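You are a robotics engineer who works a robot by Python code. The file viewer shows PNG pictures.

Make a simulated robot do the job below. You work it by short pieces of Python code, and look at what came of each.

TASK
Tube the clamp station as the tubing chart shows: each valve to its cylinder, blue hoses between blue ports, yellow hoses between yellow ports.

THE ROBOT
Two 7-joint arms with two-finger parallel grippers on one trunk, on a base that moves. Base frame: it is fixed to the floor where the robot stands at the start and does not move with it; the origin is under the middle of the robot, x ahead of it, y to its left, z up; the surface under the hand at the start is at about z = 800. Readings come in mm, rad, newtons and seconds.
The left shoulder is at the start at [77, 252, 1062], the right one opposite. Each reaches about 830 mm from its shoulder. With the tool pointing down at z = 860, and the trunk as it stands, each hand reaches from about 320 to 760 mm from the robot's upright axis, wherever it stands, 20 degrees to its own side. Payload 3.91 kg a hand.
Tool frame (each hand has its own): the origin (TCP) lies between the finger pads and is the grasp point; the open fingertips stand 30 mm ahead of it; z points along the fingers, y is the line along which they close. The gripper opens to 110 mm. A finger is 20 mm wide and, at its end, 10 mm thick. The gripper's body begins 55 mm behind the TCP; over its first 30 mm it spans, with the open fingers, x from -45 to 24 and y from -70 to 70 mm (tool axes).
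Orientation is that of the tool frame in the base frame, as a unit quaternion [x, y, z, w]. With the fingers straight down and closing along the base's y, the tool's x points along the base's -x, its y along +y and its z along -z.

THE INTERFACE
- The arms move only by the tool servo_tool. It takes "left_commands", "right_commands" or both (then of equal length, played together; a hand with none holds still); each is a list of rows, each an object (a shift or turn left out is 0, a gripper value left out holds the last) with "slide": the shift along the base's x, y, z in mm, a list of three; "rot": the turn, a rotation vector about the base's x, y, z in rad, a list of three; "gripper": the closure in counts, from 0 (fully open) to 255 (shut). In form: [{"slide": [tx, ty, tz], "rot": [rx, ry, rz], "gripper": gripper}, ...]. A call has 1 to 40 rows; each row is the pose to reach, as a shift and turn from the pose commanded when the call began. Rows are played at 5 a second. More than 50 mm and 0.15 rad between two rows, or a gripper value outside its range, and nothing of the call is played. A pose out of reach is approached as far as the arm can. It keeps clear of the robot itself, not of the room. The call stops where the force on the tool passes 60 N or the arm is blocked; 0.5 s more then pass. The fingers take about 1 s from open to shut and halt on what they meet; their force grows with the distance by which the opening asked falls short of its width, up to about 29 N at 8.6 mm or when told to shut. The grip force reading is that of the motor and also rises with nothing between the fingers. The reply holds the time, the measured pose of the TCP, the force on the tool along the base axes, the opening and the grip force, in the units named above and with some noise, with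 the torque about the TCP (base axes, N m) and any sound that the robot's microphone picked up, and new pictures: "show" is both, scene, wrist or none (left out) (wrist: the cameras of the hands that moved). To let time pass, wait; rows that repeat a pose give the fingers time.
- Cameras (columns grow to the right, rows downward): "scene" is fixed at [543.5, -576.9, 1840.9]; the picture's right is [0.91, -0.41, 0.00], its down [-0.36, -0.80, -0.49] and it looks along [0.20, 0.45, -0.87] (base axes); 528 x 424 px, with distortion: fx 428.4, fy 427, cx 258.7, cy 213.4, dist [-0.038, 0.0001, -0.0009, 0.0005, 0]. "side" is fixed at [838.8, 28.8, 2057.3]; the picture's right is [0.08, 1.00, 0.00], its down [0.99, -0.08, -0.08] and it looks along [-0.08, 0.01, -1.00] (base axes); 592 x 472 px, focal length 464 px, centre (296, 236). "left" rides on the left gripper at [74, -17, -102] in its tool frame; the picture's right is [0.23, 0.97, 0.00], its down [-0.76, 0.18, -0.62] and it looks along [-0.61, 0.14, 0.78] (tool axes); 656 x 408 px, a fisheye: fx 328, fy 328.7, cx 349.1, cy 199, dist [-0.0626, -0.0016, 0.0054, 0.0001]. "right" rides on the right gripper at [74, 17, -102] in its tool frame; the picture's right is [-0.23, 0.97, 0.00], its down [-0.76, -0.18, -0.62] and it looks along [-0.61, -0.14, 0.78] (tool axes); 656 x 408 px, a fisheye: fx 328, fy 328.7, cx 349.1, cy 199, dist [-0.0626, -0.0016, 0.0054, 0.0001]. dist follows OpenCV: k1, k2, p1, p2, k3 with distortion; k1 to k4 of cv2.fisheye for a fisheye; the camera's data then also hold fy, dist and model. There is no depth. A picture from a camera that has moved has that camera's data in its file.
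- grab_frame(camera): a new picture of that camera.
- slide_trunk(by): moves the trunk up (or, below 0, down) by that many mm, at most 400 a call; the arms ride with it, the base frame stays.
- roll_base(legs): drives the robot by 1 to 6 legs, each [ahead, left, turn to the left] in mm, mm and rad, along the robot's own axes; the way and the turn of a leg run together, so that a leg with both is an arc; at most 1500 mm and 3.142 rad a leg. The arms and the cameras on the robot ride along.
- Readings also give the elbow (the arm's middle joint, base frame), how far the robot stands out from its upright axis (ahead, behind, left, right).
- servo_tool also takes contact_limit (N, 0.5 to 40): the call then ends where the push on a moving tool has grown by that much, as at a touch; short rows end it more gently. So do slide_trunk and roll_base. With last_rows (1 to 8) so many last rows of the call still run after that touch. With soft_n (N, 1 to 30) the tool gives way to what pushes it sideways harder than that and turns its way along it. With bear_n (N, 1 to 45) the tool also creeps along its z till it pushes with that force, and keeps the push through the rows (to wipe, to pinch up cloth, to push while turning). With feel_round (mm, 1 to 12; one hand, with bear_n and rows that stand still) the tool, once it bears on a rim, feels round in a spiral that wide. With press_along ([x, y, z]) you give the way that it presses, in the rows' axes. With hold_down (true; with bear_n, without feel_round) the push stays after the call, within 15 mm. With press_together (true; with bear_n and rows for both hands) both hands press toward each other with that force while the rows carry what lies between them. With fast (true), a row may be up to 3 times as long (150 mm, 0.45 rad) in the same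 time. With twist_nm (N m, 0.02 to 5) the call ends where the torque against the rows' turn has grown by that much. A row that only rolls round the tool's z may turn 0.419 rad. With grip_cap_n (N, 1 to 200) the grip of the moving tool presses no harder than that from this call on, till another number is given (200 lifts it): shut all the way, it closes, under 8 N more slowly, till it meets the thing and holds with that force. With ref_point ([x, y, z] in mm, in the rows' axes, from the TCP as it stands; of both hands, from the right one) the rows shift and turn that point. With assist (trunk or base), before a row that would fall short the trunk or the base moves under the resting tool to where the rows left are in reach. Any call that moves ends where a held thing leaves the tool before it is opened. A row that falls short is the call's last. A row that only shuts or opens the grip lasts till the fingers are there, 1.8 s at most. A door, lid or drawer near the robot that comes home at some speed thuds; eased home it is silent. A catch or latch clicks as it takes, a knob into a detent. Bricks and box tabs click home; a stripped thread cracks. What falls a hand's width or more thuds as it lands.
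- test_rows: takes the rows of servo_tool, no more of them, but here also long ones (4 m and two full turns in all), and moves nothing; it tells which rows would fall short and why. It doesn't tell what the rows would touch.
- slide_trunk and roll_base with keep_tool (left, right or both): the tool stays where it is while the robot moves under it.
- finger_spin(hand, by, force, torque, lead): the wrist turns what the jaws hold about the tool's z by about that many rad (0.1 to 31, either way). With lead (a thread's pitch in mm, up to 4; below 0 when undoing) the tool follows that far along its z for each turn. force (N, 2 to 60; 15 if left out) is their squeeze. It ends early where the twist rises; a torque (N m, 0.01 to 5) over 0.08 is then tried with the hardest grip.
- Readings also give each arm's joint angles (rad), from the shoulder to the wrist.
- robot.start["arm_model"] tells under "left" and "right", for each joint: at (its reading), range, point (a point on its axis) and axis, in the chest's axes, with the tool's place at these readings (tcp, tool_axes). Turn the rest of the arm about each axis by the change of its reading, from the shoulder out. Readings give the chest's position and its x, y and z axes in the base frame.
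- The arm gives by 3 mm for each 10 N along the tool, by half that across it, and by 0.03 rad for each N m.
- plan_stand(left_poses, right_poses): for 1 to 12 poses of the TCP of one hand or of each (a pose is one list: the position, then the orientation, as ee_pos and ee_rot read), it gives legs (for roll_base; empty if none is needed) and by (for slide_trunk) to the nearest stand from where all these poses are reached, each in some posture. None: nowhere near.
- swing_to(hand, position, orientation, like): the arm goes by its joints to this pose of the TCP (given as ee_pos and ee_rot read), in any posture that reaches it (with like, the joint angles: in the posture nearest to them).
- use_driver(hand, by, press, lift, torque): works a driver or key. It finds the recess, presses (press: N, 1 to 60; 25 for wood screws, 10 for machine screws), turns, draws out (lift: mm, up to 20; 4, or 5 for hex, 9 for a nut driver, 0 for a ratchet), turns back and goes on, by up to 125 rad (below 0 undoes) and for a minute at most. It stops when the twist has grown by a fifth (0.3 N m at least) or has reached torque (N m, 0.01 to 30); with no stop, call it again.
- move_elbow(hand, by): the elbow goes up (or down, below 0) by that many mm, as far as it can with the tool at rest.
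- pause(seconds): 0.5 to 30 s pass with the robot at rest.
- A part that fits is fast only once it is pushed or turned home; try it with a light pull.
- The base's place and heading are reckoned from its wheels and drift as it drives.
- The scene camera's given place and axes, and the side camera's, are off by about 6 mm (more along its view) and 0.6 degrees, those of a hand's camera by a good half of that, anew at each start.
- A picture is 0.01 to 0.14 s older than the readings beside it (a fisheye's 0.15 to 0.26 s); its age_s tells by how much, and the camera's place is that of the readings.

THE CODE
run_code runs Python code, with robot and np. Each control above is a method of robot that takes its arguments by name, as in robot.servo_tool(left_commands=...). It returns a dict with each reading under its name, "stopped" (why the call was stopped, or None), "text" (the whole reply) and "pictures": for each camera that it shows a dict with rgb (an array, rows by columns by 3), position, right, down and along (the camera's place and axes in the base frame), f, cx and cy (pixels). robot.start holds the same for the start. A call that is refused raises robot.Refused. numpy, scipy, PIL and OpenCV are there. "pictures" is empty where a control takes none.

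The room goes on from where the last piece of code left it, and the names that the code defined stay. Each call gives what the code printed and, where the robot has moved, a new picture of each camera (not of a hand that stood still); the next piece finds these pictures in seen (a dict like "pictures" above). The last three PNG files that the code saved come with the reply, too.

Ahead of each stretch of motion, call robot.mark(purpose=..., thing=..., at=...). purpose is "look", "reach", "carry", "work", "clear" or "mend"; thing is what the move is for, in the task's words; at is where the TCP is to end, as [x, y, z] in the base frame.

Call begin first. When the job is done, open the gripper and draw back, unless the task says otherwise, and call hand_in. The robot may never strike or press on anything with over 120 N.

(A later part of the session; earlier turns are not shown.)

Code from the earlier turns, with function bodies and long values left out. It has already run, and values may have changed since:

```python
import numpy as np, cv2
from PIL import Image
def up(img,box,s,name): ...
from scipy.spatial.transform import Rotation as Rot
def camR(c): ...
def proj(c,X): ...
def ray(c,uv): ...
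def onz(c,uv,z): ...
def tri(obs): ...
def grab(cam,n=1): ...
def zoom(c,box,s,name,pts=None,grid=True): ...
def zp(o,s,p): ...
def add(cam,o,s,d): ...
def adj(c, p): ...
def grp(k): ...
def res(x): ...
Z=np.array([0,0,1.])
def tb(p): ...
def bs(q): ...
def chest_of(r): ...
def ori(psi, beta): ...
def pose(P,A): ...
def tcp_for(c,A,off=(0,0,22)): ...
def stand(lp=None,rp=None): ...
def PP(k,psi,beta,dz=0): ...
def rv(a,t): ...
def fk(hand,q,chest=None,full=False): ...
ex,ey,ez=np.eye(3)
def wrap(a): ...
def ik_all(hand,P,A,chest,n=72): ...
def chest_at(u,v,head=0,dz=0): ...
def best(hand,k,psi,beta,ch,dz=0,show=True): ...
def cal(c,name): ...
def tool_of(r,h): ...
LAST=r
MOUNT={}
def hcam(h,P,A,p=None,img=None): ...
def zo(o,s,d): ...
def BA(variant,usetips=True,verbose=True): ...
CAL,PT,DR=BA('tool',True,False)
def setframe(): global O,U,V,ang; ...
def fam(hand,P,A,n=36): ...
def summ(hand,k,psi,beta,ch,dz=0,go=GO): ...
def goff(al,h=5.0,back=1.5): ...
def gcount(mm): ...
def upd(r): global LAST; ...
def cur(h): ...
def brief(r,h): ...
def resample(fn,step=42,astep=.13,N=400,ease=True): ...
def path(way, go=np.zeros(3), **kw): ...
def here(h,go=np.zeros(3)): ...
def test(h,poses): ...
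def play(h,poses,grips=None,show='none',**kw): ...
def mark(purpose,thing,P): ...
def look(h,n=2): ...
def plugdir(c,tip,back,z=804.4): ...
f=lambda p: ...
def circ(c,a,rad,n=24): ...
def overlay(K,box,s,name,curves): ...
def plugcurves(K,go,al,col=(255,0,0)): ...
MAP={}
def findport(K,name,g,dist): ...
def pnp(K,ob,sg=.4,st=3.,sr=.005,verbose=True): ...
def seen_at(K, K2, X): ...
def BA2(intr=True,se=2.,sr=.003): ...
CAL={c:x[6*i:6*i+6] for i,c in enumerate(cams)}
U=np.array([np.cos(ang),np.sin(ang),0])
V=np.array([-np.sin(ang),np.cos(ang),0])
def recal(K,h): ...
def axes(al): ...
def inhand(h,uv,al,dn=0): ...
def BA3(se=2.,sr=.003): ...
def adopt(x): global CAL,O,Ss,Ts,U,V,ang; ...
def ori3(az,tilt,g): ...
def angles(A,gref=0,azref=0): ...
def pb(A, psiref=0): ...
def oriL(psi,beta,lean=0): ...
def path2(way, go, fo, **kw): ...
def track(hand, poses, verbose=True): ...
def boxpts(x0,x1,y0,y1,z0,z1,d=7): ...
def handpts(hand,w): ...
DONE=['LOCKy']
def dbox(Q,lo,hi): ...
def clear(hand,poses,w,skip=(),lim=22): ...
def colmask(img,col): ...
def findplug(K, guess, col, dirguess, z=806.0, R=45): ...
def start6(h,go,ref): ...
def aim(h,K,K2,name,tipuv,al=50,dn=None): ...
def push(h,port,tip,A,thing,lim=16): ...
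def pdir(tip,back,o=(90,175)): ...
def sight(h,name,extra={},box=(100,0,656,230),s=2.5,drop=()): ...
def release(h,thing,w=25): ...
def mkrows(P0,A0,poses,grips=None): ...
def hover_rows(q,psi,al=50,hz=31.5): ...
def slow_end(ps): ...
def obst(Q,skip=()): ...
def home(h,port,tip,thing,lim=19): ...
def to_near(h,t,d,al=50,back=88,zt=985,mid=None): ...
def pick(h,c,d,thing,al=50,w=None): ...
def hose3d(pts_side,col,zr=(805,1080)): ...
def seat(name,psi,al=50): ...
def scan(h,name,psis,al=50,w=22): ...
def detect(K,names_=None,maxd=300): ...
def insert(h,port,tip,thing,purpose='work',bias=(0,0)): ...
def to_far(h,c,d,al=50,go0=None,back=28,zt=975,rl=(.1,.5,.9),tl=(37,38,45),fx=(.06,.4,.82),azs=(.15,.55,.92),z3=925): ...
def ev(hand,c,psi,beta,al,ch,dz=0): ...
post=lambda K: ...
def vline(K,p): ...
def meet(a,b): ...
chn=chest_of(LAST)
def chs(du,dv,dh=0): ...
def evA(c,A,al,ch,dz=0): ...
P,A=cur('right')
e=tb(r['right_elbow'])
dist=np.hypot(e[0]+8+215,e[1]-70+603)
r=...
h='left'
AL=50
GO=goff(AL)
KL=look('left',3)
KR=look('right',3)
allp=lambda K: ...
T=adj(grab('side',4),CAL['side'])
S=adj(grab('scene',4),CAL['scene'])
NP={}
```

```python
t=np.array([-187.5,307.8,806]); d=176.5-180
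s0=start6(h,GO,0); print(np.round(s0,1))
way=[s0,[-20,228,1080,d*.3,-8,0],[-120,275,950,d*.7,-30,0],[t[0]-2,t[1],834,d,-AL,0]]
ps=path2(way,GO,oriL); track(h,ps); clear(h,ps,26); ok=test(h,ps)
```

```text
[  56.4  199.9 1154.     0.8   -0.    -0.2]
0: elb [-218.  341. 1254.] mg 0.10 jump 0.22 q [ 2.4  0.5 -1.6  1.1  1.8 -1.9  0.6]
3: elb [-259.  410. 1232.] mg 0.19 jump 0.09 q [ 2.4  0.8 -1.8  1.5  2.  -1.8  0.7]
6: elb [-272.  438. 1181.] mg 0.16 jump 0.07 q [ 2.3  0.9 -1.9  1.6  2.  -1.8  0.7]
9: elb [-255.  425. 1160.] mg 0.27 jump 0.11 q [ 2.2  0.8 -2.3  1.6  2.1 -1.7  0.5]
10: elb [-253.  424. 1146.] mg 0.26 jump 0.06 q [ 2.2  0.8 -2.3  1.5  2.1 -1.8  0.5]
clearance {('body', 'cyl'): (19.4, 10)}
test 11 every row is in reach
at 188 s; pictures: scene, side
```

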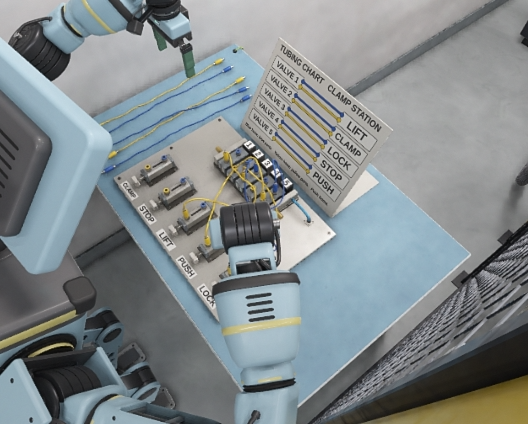

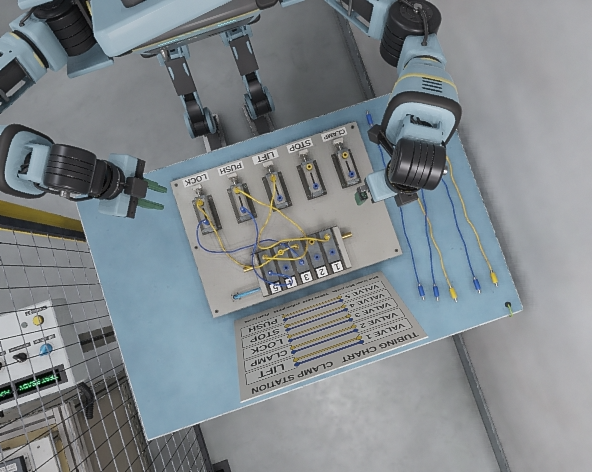

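```python
Af=ori(d,-AL); clear(h,[(bs(t)-Af@GO,Af)],26,lim=25)
mark('reach','blue hose',bs(t)-Af@GO)
play(h,ps,grips=[gcount(26)]*len(ps))
K=look(h,1); K=look(h,2); ob=detect(K); print(ob)
c,dd=findplug(K,t,'b',180)
zoom(K,(100,0,656,230),2.5,'a.png',[proj(K,bs(q))[0] for k,q in MAP.items() if (bs(q)-K['position'])@K['along']>20]+[proj(K,bs(c))[0]])
```

```text
clearance {('fing', 'table'): (0.5, 0), ('fing', 'plate'): (12.1, 0), ('body', 'plate'): (17.4, 0), ('body', 'cyl'): (16.1, 0)}
t 191.2 stop: None | tcp [-173.2  308.7  854.8] F [-0.9, -0.5, 1.1]  w 25.7 gf 0.0 elb [-270.  437. 1114.] q [ 2.    0.89 -2.    1.53  2.01 -1.87  0.53] chest z 1144.3
   >> left joints allow a turn about the tool's z of: [3.491, -2.618]
   err [-1.6  1.7 -0.7] [ 0.002 -0.002 -0.004]
{}
plug at [-190.8  311.9] dir 176.6 / 177.2 len 28.3 wid 14.2
at 191 s; pictures: scene, left, side, a.png
```

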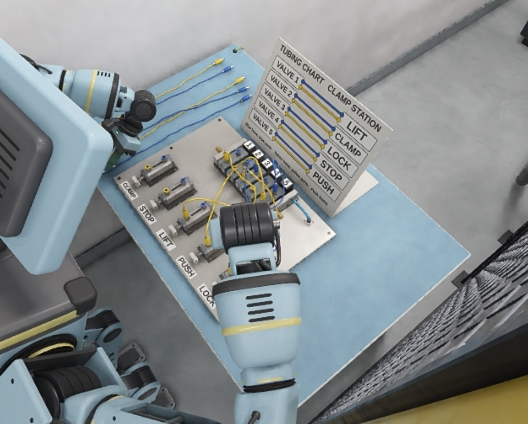

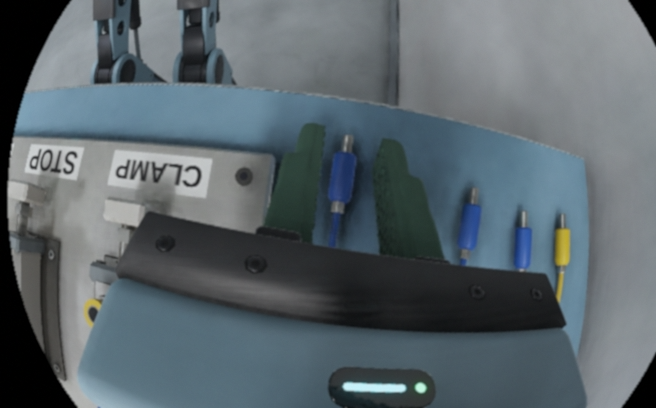

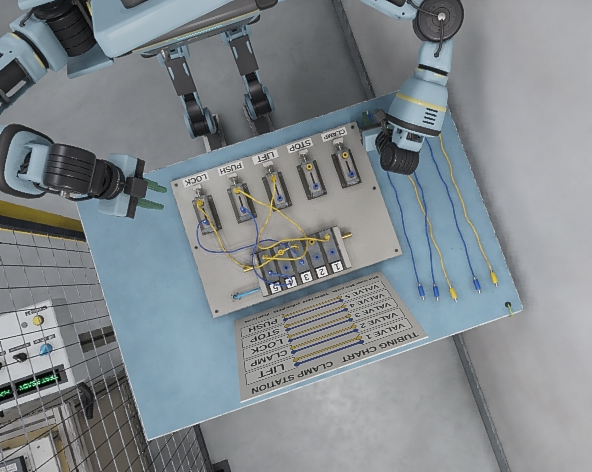

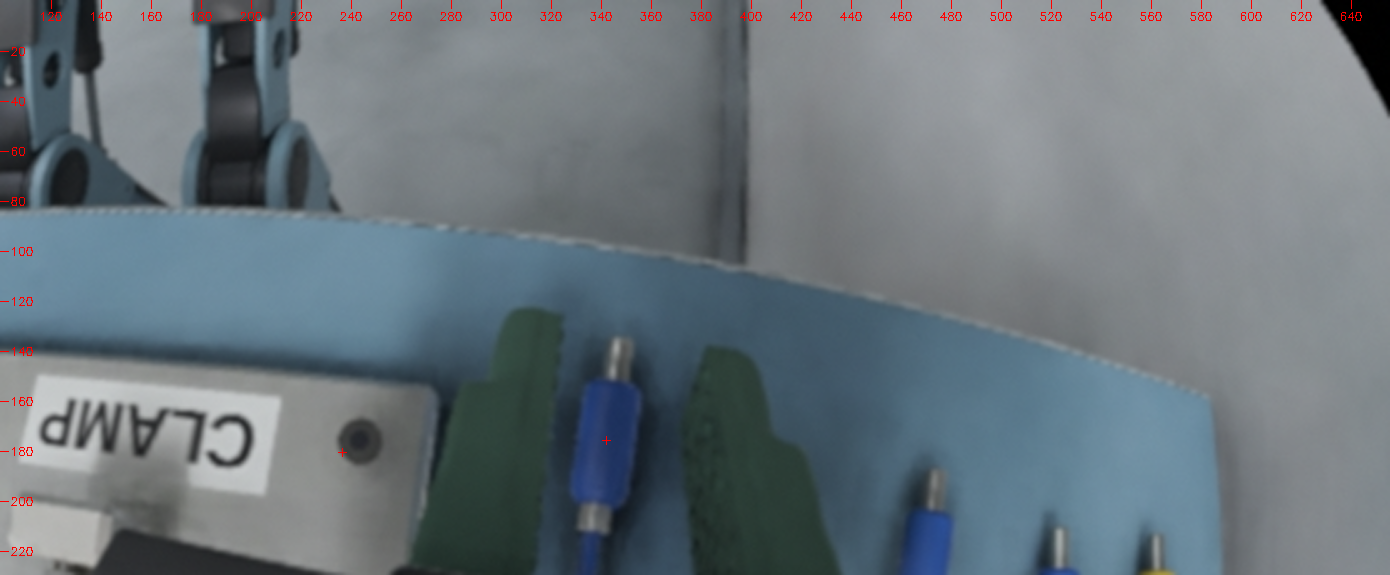

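```python
def fingerpts(K,w):
    P,A=K['tool']; g=w/2
    return [proj(K,P+A@np.array([x,s*(g+o),z]))[0] for s in (-1,1) for o in (0,) for x,z in ((9.4,30),(-9.4,30),(9.4,15),(9.4,0),(-9.4,15),(-9.4,0),(9.4,-20))]
im1=zoom(K,(270,100,450,250),5,None,fingerpts(K,25.7))
KR=look('right',2); im2=zoom(KR,(250,100,430,250),5,None,fingerpts(KR,24.4))
Image.fromarray(im1).save('a.png'); Image.fromarray(im2).save('b.png')
for k,col in (('L3n','b'),('L4n','b'),('L5n','y')):
    print(k,tb(PT[k]).round(1))
    try: NP[k]=findplug(K,tb(PT[k]),col,180,R=25)
    except Exception as e_: print('fail',e_)
print(tb(onz(K,(243.5,176),MAP['snl'][2])[0]),MAP['snl'])
```

```text
L3n [-166.2  390.9  806.1]
plug at [-170.1  393.1] dir 170.5 / 171.6 len 29.0 wid 15.1
L4n [-155.1  437.4  806.1]
plug at [-158.9  438.9] dir 177.5 / 178.0 len 28.9 wid 17.3
L5n [-156.7  483.1  806.1]
plug at [-160.9  483.5] dir 177.6 / 179.3 len 29.8 wid 19.5
[-182.79638947  258.58144669  811.57320719] [-180.          255.          811.57320719]
at 191 s; pictures: a.png, b.png
```

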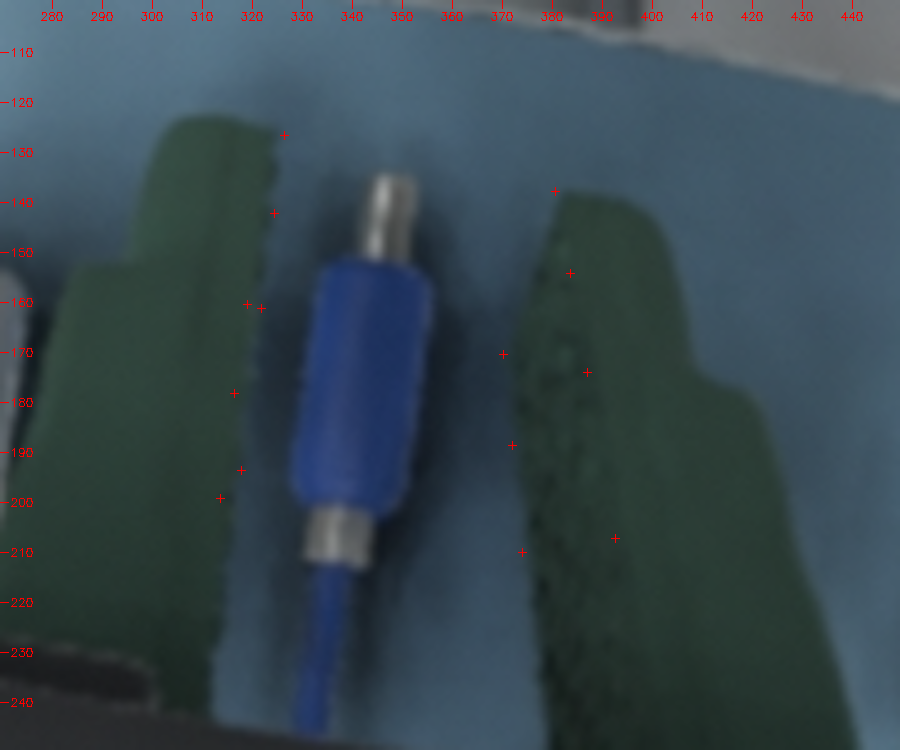

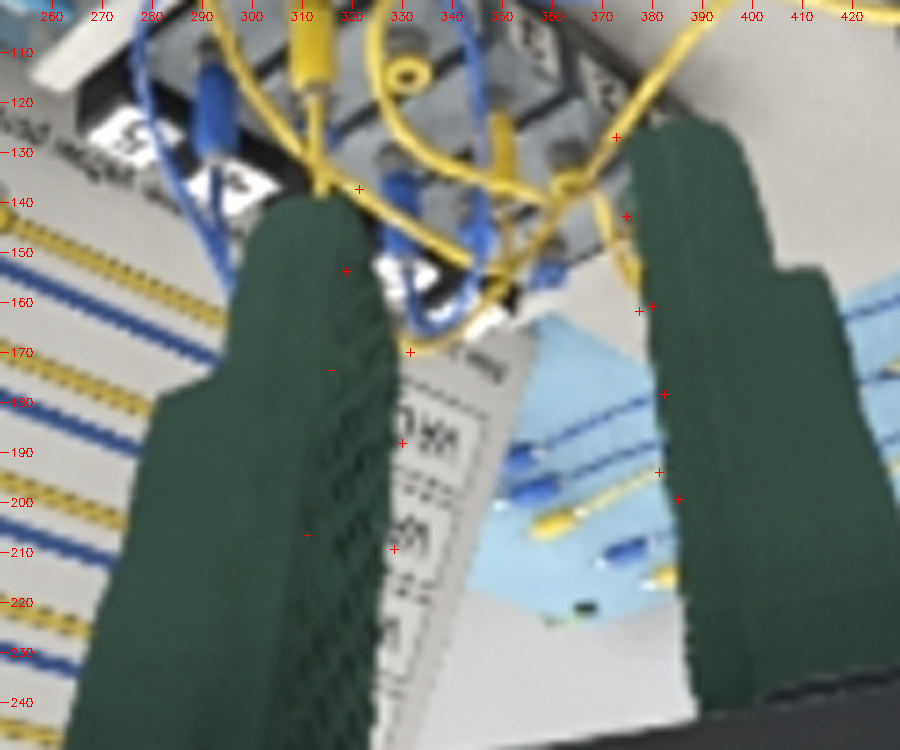

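```python
r=pick(h,c,dd,'blue hose',AL)
T=adj(grab('side',3),CAL['side'])
for name,psis in (('STOPb',(-50,-60,-70,-80)),('LIFTb',(-60,-70,-80)),('CLAMPb',(-60,-70))):
    print(name); scan(h,name,psis,50)
```

```text
t 194.4 stop: None | tcp [-170.6  308.5  827.4] F [0.5, -0.3, 0.0]  w 11.4 gf 28.7 elb [-261.  429. 1100.] q [ 1.93  0.86 -1.99  1.46  1.98 -1.83  0.5 ] chest z 1144.3
   >> left joints allow a turn about the tool's z of: [3.491, -2.618]
   >> a touch in row 10; it went on from row 11
grasp at [-188.1  309.4  805.9]
STOPb
-50 clearance {('fing', 'cyl'): (14.9, 0), ('fing', 'ports'): (19.0, 0)}
      ik 12 mg 0.40 elbow v [250, 464]
-60 clearance {('fing', 'cyl'): (14.9, 0), ('fing', 'ports'): (20.2, 0)}
      ik 12 mg 0.48 elbow v [261, 464]
-70 clearance {('fing', 'cyl'): (14.9, 0), ('fing', 'ports'): (23.3, 0)}
      ik 12 mg 0.57 elbow v [267, 460]
-80 clearance {('fing', 'cyl'): (14.9, 0), ('fing', 'ports'): (25.2, 0)}
      ik 12 mg 0.67 elbow v [270, 452]
LIFTb
-60 clearance {('fing', 'cyl'): (14.9, 0), ('fing', 'ports'): (20.2, 0), ('fing', 'plugs'): (11.8, 0)}
      ik 17 mg 0.50 elbow v [90, 403]
-70 clearance {('fing', 'cyl'): (14.9, 0), ('fing', 'ports'): (23.3, 0), ('fing', 'plugs'): (15.7, 0)}
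      ik 16 mg 0.58 elbow v [142, 403]
-80 clearance {('fing', 'cyl'): (14.9, 0), ('fing', 'ports'): (25.2, 0), ('fing', 'plugs'): (18.2, 0)}
      ik 15 mg 0.67 elbow v [189, 398]
CLAMPb
-60 clearance {('fing', 'cyl'): (14.9, 0), ('fing', 'ports'): (20.2, 0)}
      ik 9 mg 0.56 elbow v [375, 498]
-70 clearance {('fing', 'cyl'): (14.9, 0), ('fing', 'ports'): (23.3, 0)}
      ik 9 mg 0.66 elbow v [378, 493]
at 194 s; pictures: scene, left, side, a.png
```

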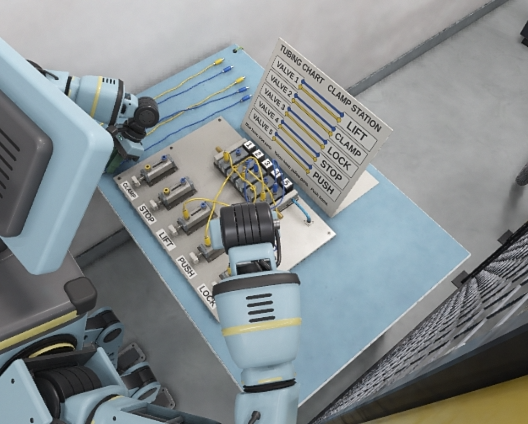

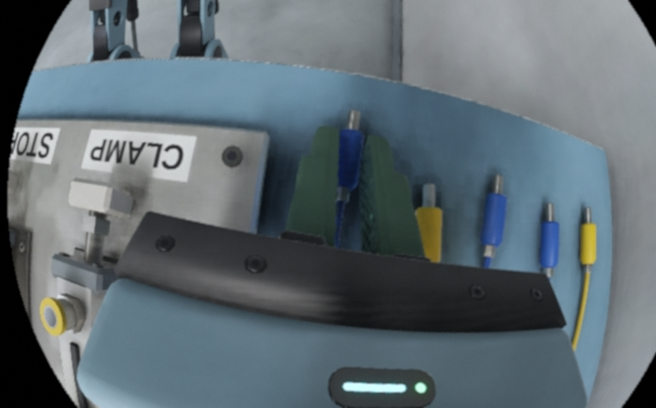

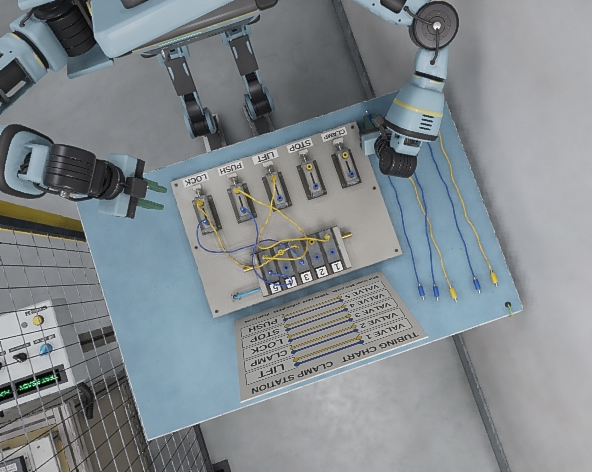

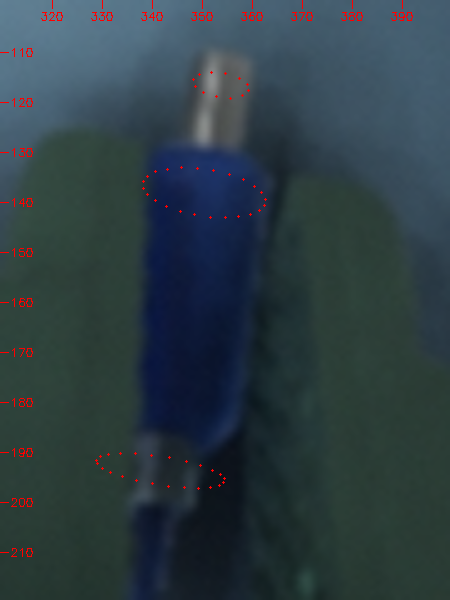

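```python
s0=start6(h,GO,0); print(np.round(s0,1)); psi=-72; q=MAP['STOPb']
way=[s0,[s0[0]+1,s0[1]-1,835,s0[3],-48,0],[-182,292,900,-10,-24,0],[-120,190,965,-42,14,0],[-62,115,945,-67,36,0]]+hover_rows(q,psi,AL)
ps=slow_end(path2(way,GO,oriL)); track(h,ps); clear(h,ps,12,skip=['STOPb']); ok=test(h,ps)
```

```text
[-188.1  309.4  805.9   -3.2  -50.    -0. ]
0: elb [-267.  436. 1115.] mg 0.17 jump 0.07 q [ 2.   0.9 -2.   1.5  2.  -1.8  0.5]
3: elb [-319.  476. 1141.] mg 0.22 jump 0.11 q [ 2.1  1.1 -1.8  1.9  1.8 -1.8  0.7]
6: elb [-339.  486. 1165.] mg 0.37 jump 0.06 q [ 2.3  1.2 -1.8  2.1  1.7 -1.6  0.6]
9: elb [-337.  484. 1172.] mg 0.29 jump 0.07 q [ 2.3  1.1 -1.7  2.2  1.7 -1.5  0.5]
12: elb [-334.  483. 1165.] mg 0.30 jump 0.10 q [ 2.2  1.1 -1.7  2.2  1.6 -1.2  0.2]
15: elb [-312.  471. 1141.] mg 0.47 jump 0.18 q [ 2.1  1.1 -1.7  2.   1.7 -0.9 -0.3]
18: elb [-298.  461. 1109.] mg 0.58 jump 0.01 q [ 1.9  1.  -1.7  1.9  1.7 -0.8 -0.5]
clearance {('body', 'cyl'): (19.6, 0)}
test 19 every row is in reach
at 194 s; pictures: scene, side
```

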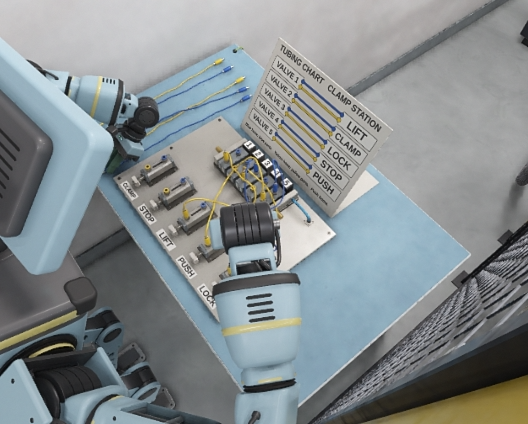

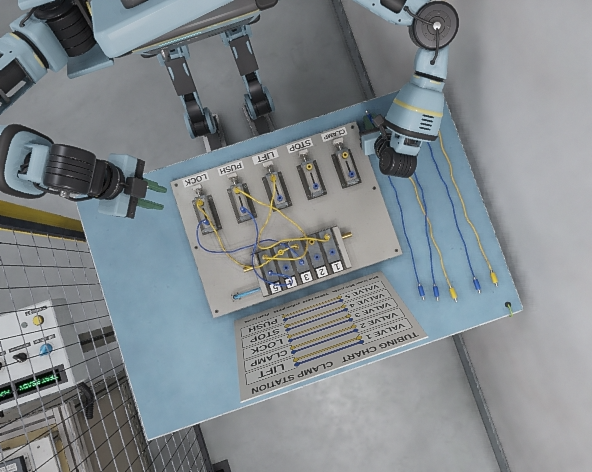

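```python
print(LAST['stands out'])
mark('carry','blue hose',ps[-1][0])
play(h,ps)
K,K2,ob=sight(h,'STOPb'); print(LAST['stands out'])
```

```text
[596.0, 291.0, 563.0, 578.0]
t 198.6 stop: None | tcp [-53.2 123.4 910.2] F [-0.2, -0.4, -0.4]  w 11.3 gf 29.5 elb [-296.  463. 1109.] q [ 1.9   1.02 -1.65  1.93  1.75 -0.77 -0.49] chest z 1145.9
   >> left joints allow a turn about the tool's z of: [2.443, -4.014]
   err [ 0.7  3.3 -1.6] [-0.005  0.005 -0.   ]
pnp shift [-0.96 -0.13  0.11] rot [ 0.0001 -0.0004 -0.0001] {'STOPy': [-0.0, -0.0]}
[551.0, 291.0, 588.0, 578.0]
at 199 s; pictures: scene, left, side, b.png, a.png
```

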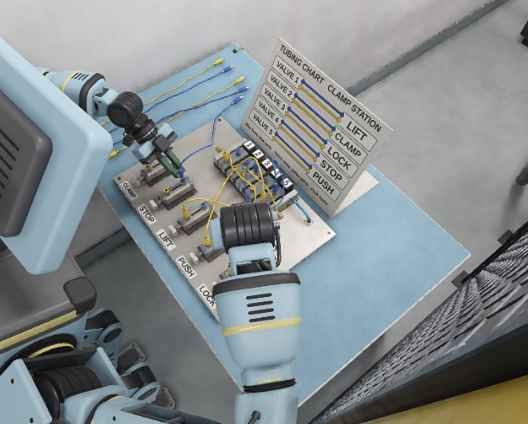

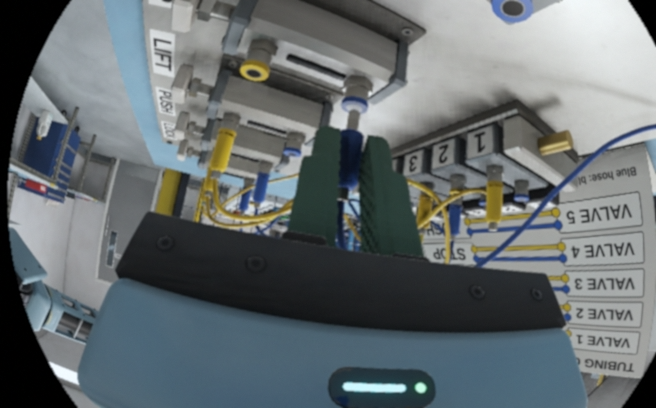

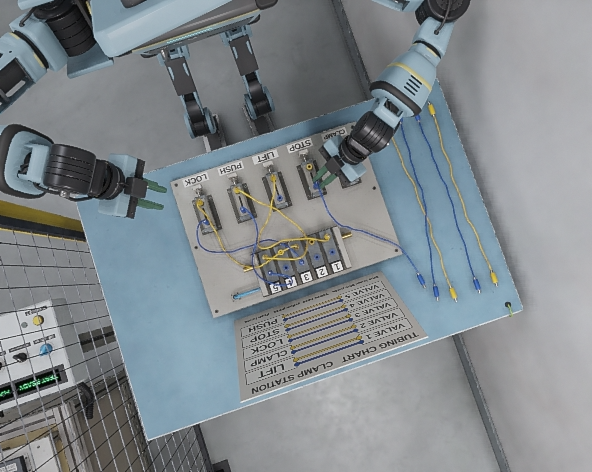

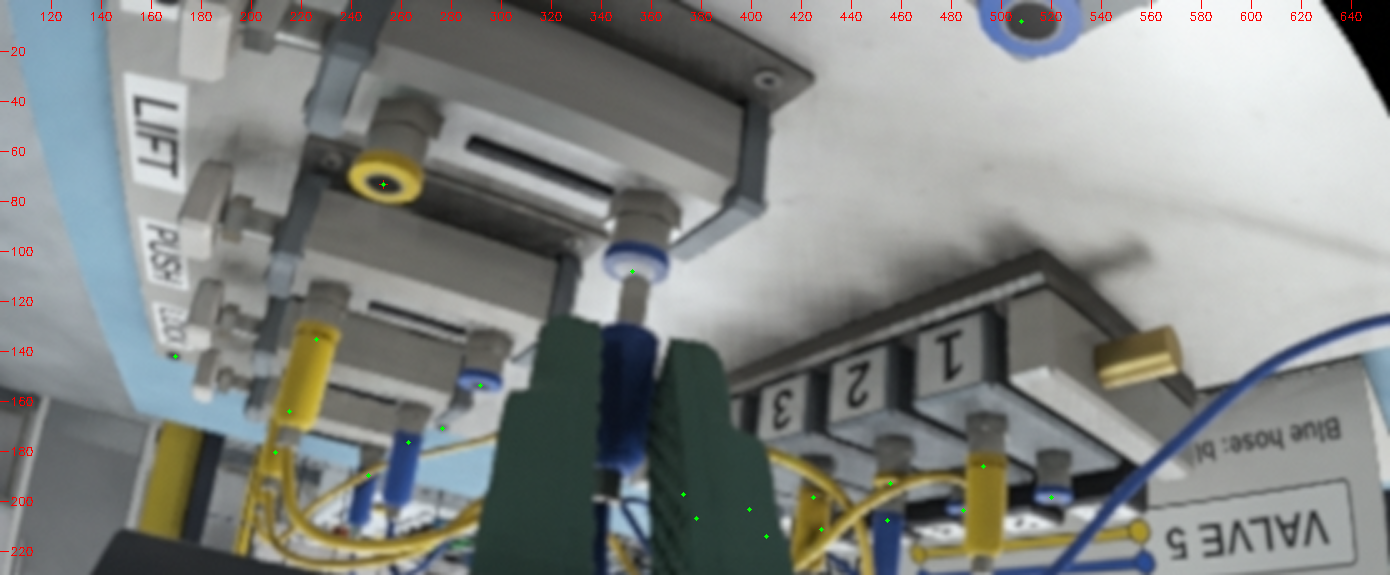

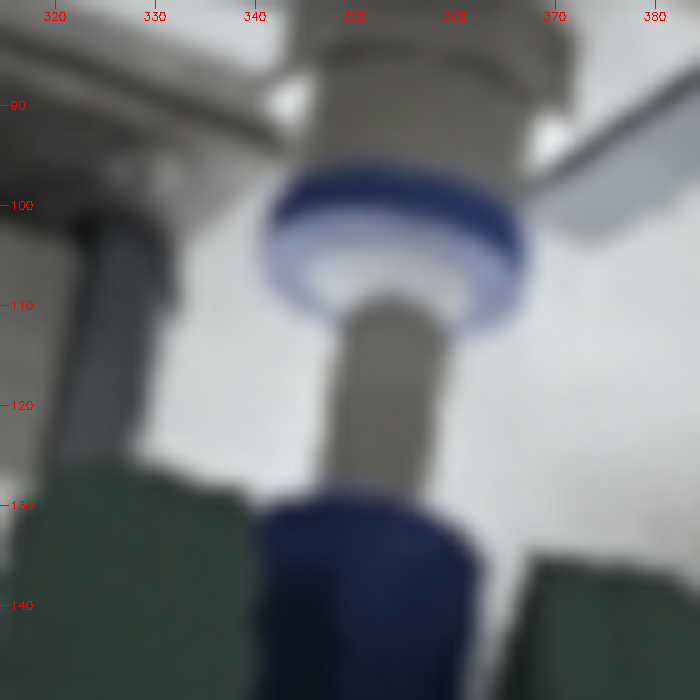

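```python
def tiles(K,keys,R=22,s=8,name='c.png',K2=None):
    ims=[]
    for k in keys:
        g=proj(K2 or K,bs(MAP[k]))[0]; x0=int(np.clip(g[0]-R,0,656-2*R)); y0=int(np.clip(g[1]-R,0,408-2*R))
        im=zoom(K,(x0,y0,x0+2*R,y0+2*R),s,None,[g]); cv2.putText(im,k,(2*R*s-70,2*R*s-8),0,.5,(0,255,0),1); ims.append(im); print(k,'origin',x0,y0,'pred',g.round(1))
    while len(ims)%3: ims.append(ims[0]*0)
    Image.fromarray(np.vstack([np.hstack(ims[i:i+3]) for i in range(0,len(ims),3)])).save(name)
tiles(K,['STOPb','STOPy','CLAMPb','LIFTb','1b'],K2=K2)
T=adj(grab('side',3),CAL['side']); g=tb(onz(T,(420,280),806)[0]); cf,df=findplug(T,g,'b',20)
```

```text
STOPb origin 330 85 pred [352.6 107.9]
STOPy origin 231 51 pred [253.1  73.3]
CLAMPb origin 485 0 pred [508.    8.1]
LIFTb origin 269 131 pred [291.6 153.8]
1b origin 498 176 pred [520.  198.5]
plug at [274.4 322.3] dir -7.0 / -11.6 len 30.5 wid 19.2
at 200 s; pictures: c.png
```

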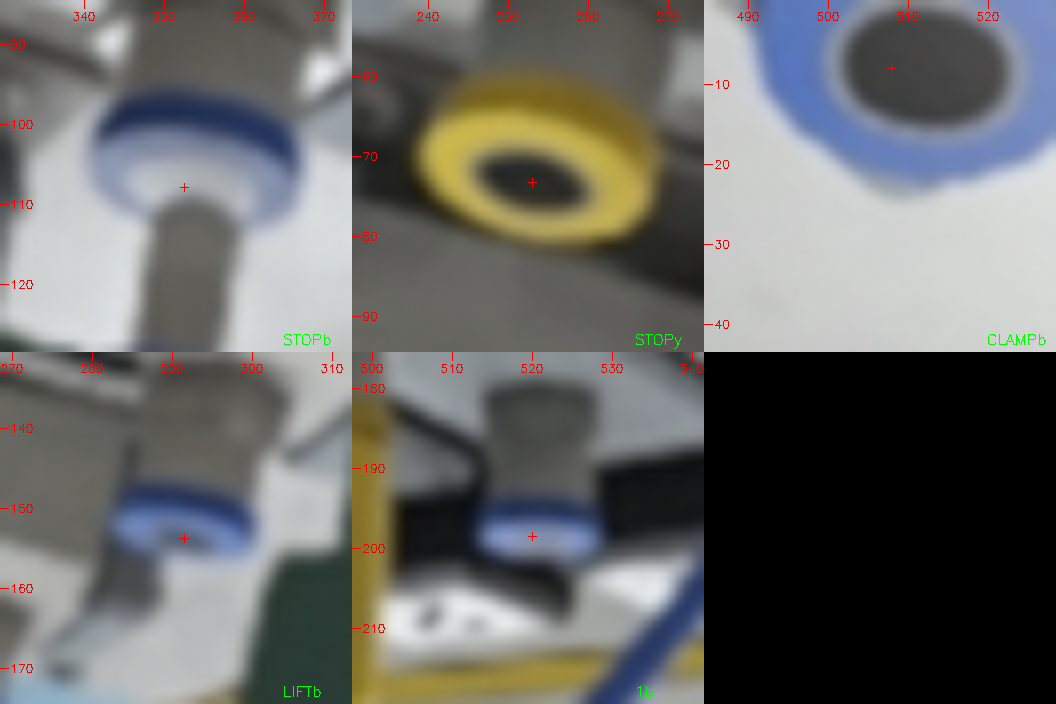

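```python
ob={'STOPb':(353.7,107.0),'STOPy':(253.1,73.3),'CLAMPb':(512.25,8.1),'LIFTb':(291.3,153.5),'1b':(520.9,199.0)}
K2=pnp(K,ob); port,tip=aim(h,K,K2,'STOPb',(353.8,111.9),AL)
print(tb(port)-MAP['STOPb'])
for c_ in ((274,322,806),):
    for al in (50,54,58): print(al,[ (d_,evA(c_,ori3(d_,al,180),al,chest_of(LAST))) for d_ in (-10,0,10)])
zoom(T,(380,240,470,320),10,'c.png')
```

```text
pnp shift [-1.21 -1.69 -0.95] rot [-0.0029  0.0018 -0.001 ] {'STOPb': [-0.1, 0.8], 'STOPy': [-0.0, -0.6], 'CLAMPb': [-0.0, -0.0], 'LIFTb': [0.3, 0.1], '1b': [-0.1, -0.1]}
tip in tool [11.68 -0.28 48.28] tip - port [0.31 0.41 2.44]
[0.8407684  1.74058988 0.56794634]
50 [(-10, 'NONE'), (0, 'NONE'), (10, 'NONE')]
54 [(-10, 'NONE'), (0, '0.27/261-277'), (10, '0.37/254-279')]
58 [(-10, 'NONE'), (0, '0.40/262-297'), (10, '0.47/253-292')]
at 200 s; pictures: c.png
```

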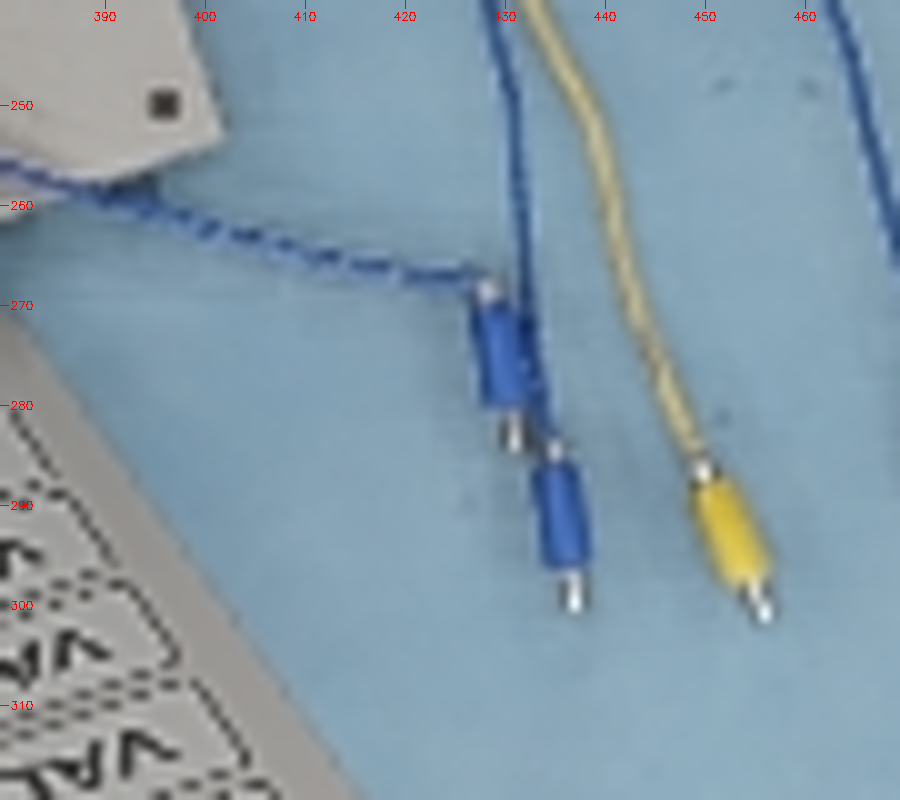

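```python
T=adj(grab('side',3),CAL['side']); S=adj(grab('scene',3),CAL['scene'])
zoom(T,(290,150,480,320),6,'a.png'); zoom(S,(140,50,280,200),7,'b.png')
```

```text
at 200 s; pictures: a.png, b.png
```

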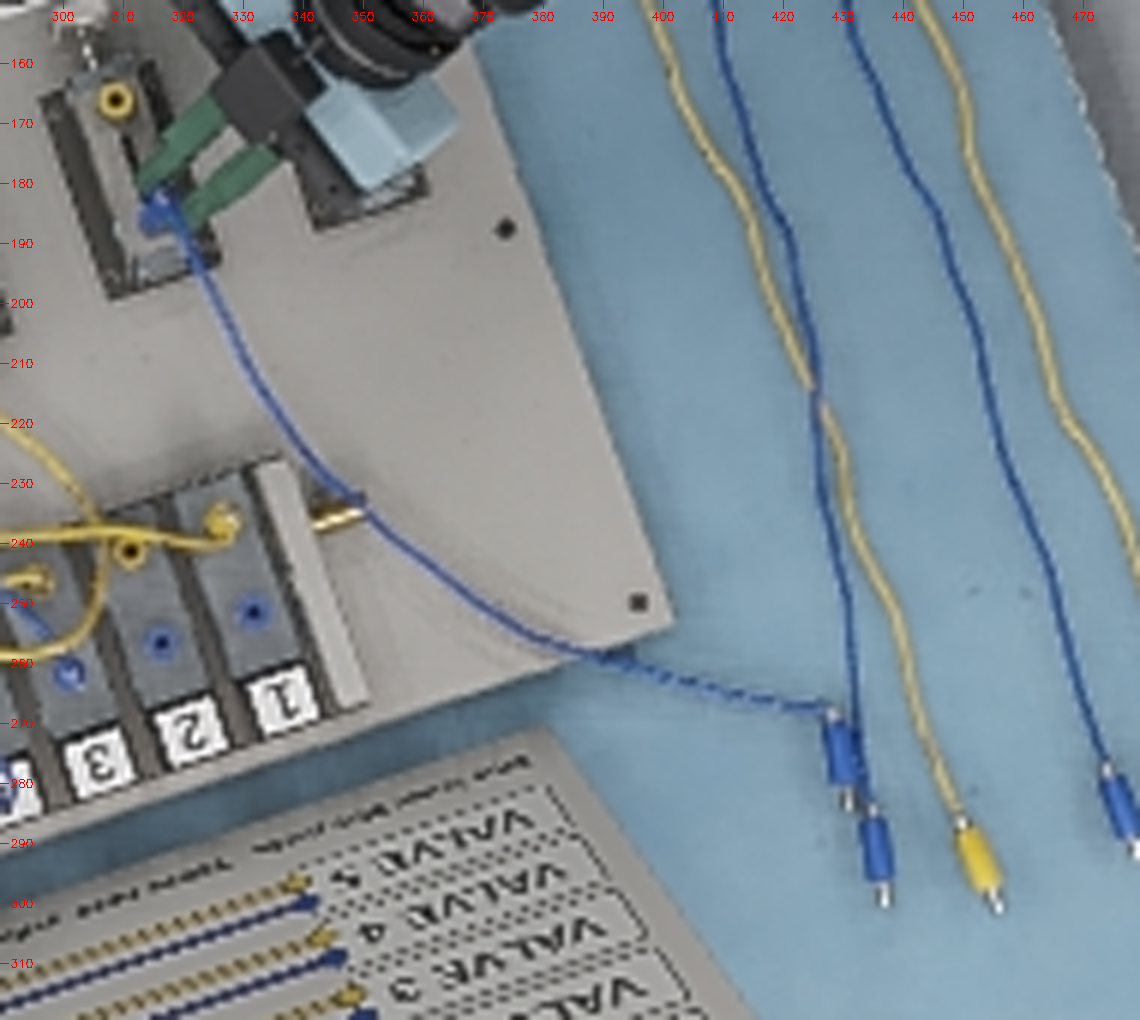

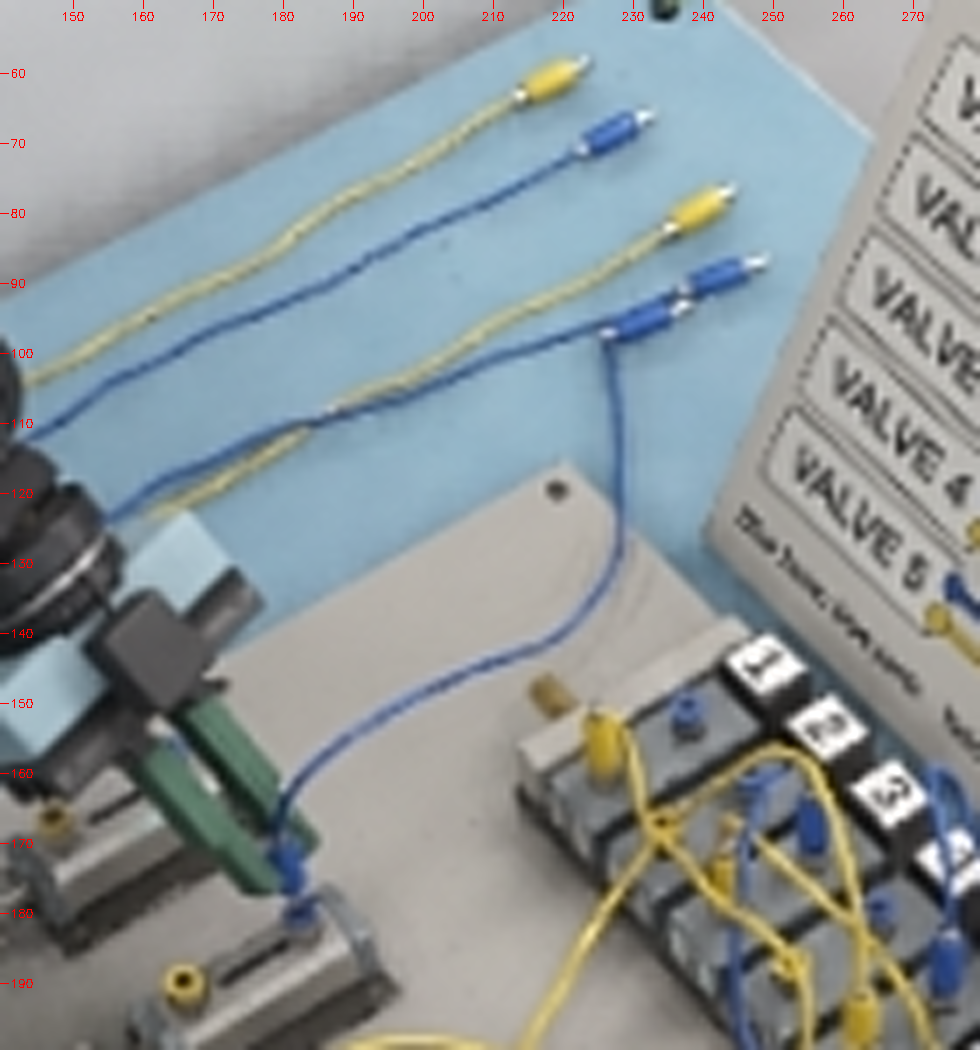

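```python
acc=[]
for i in range(4):
    r=robot.grab_frame(camera='left')
    if 'left_ee_pos' in r: acc.append(r['left_ee_pos'])
print(r['text'][:600]); print(acc, cur(h)[0], ps[-1][0])
c0=r['pictures']['left']; print(c0['position'], hcam(h,*cur(h))['position'])
```

```text
taken
[] [603.  134.5 910.2] [602.26024186 131.2436693  911.80056302]
[523.6 228.1 940.5] [524.51469827 229.80245834 940.63844356]
at 200 s; pictures: none, as the robot has not moved
```

```python
def settle(h,n=5):
    global LAST
    t_,Rm=MOUNT[h]; Ps=[];As=[]
    for i in range(n):
        c=robot.grab_frame(camera=h)['pictures'][h]; R=np.array([c['right'],c['down'],c['along']],float)
        A=Rot.from_matrix(R.T@Rm).as_matrix(); Ps.append(np.array(c['position'])-A@t_); As.append(A)
    P=np.mean(Ps,0); A=Rot.from_matrix(As).mean(); P0,A0=cur(h)
    print('settled by',(P-P0).round(2),(A*Rot.from_matrix(A0).inv()).as_rotvec().round(4),'sd',np.std(Ps,0).round(2))
    LAST=dict(LAST); LAST[h+'_ee_pos']=list(P); LAST[h+'_ee_rot']=list(A.as_quat()); return P
Pn=settle(h); print('err',(Pn-ps[-1][0]).round(2))
K=look(h,2); tiles(K,['STOPb','STOPy','CLAMPb','LIFTb','1b'])
K2=pnp(K,ob); port,tip=aim(h,K,K2,'STOPb',(353.8,111.9),AL)
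```

```text
settled by [-1.11 -1.78 -0.39] [ 0.0024  0.0003 -0.002 ] sd [0. 0. 0.]
err [-0.37  1.47 -1.99]
STOPb origin 332 86 pred [354.4 108.3]
STOPy origin 232 51 pred [254.2  73.5]
CLAMPb origin 489 0 pred [511.6   7.8]
LIFTb origin 270 132 pred [292.7 154.6]
1b origin 499 177 pred [521.6 199. ]
pnp shift [ 0.04 -0.27 -0.79] rot [-0.0049  0.0032 -0.0024] {'STOPb': [-0.1, 0.9], 'STOPy': [-0.0, -0.5], 'CLAMPb': [-0.0, -0.0], 'LIFTb': [0.3, 0.2], '1b': [-0.1, -0.2]}
tip in tool [11.68 -0.28 48.28] tip - port [0.29 0.41 2.43]
at 200 s; pictures: c.png
```

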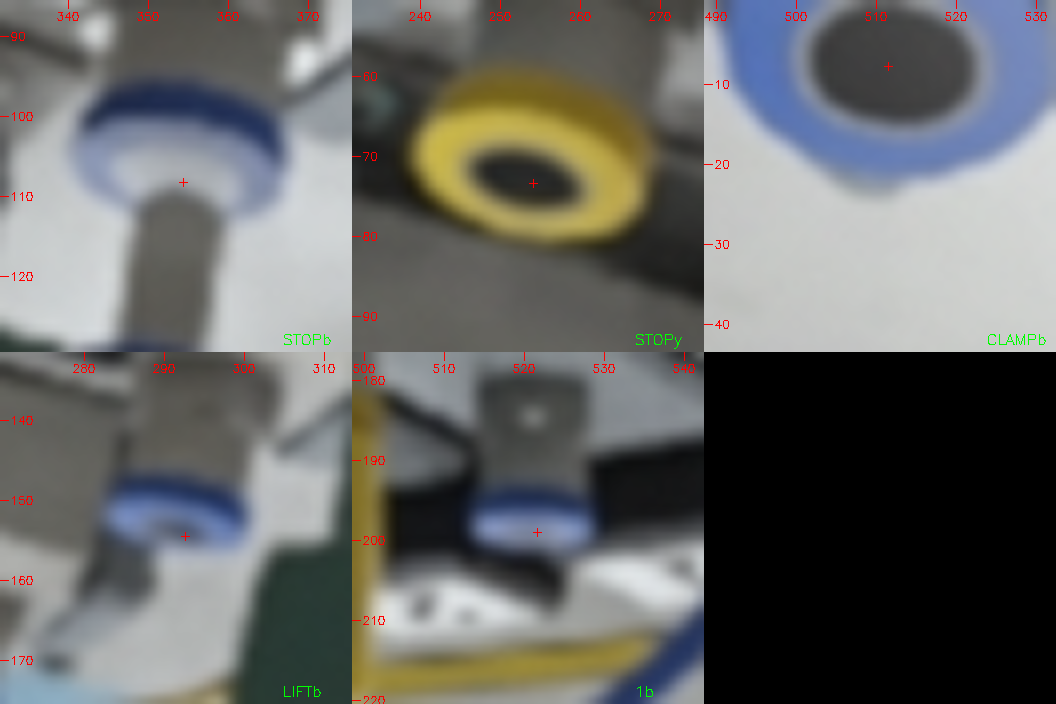

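```python
snap,K=insert(h,port,tip,'blue hose')
if snap: DONE.append('STOPb')
```

```text
t 201.6 stop: None | tcp [-53.8 119.2 902.3] F [-1.5, 1.8, 4.6]  w 11.3 gf 29.0 elb [-296.  460. 1104.] q [ 1.89  1.01 -1.66  1.93  1.74 -0.76 -0.49] chest z 1145.2
   >> left joints allow a turn about the tool's z of: [2.443, -4.014]
tip - port [ 1.29 -2.2  -5.1 ]
t 203.4 stop: stopped in row 7 (left hand): the force on the tool changed by as much as was asked; the commanded pose now lies on the row's line, as far along as the tool got | tcp [-55.4 120.5 894.5] F [-0.5, -0.8, 2.7]  w 11.3 gf 29.0 elb [-296.  462. 1104.] q [ 1.88  1.01 -1.68  1.93  1.73 -0.72 -0.5 ] chest z 1146.8
   >> left joints allow a turn about the tool's z of: [2.443, -4.014]
   >> heard: snap
   >> stopped in row 7 (left hand): the force on the tool changed by as much as was asked; the commanded pose now lies on the row's line, as far along as the tool got
tip - port [  0.17  -1.48 -12.58]
SNAP True
at 203 s; pictures: scene, left, side, a.png
```

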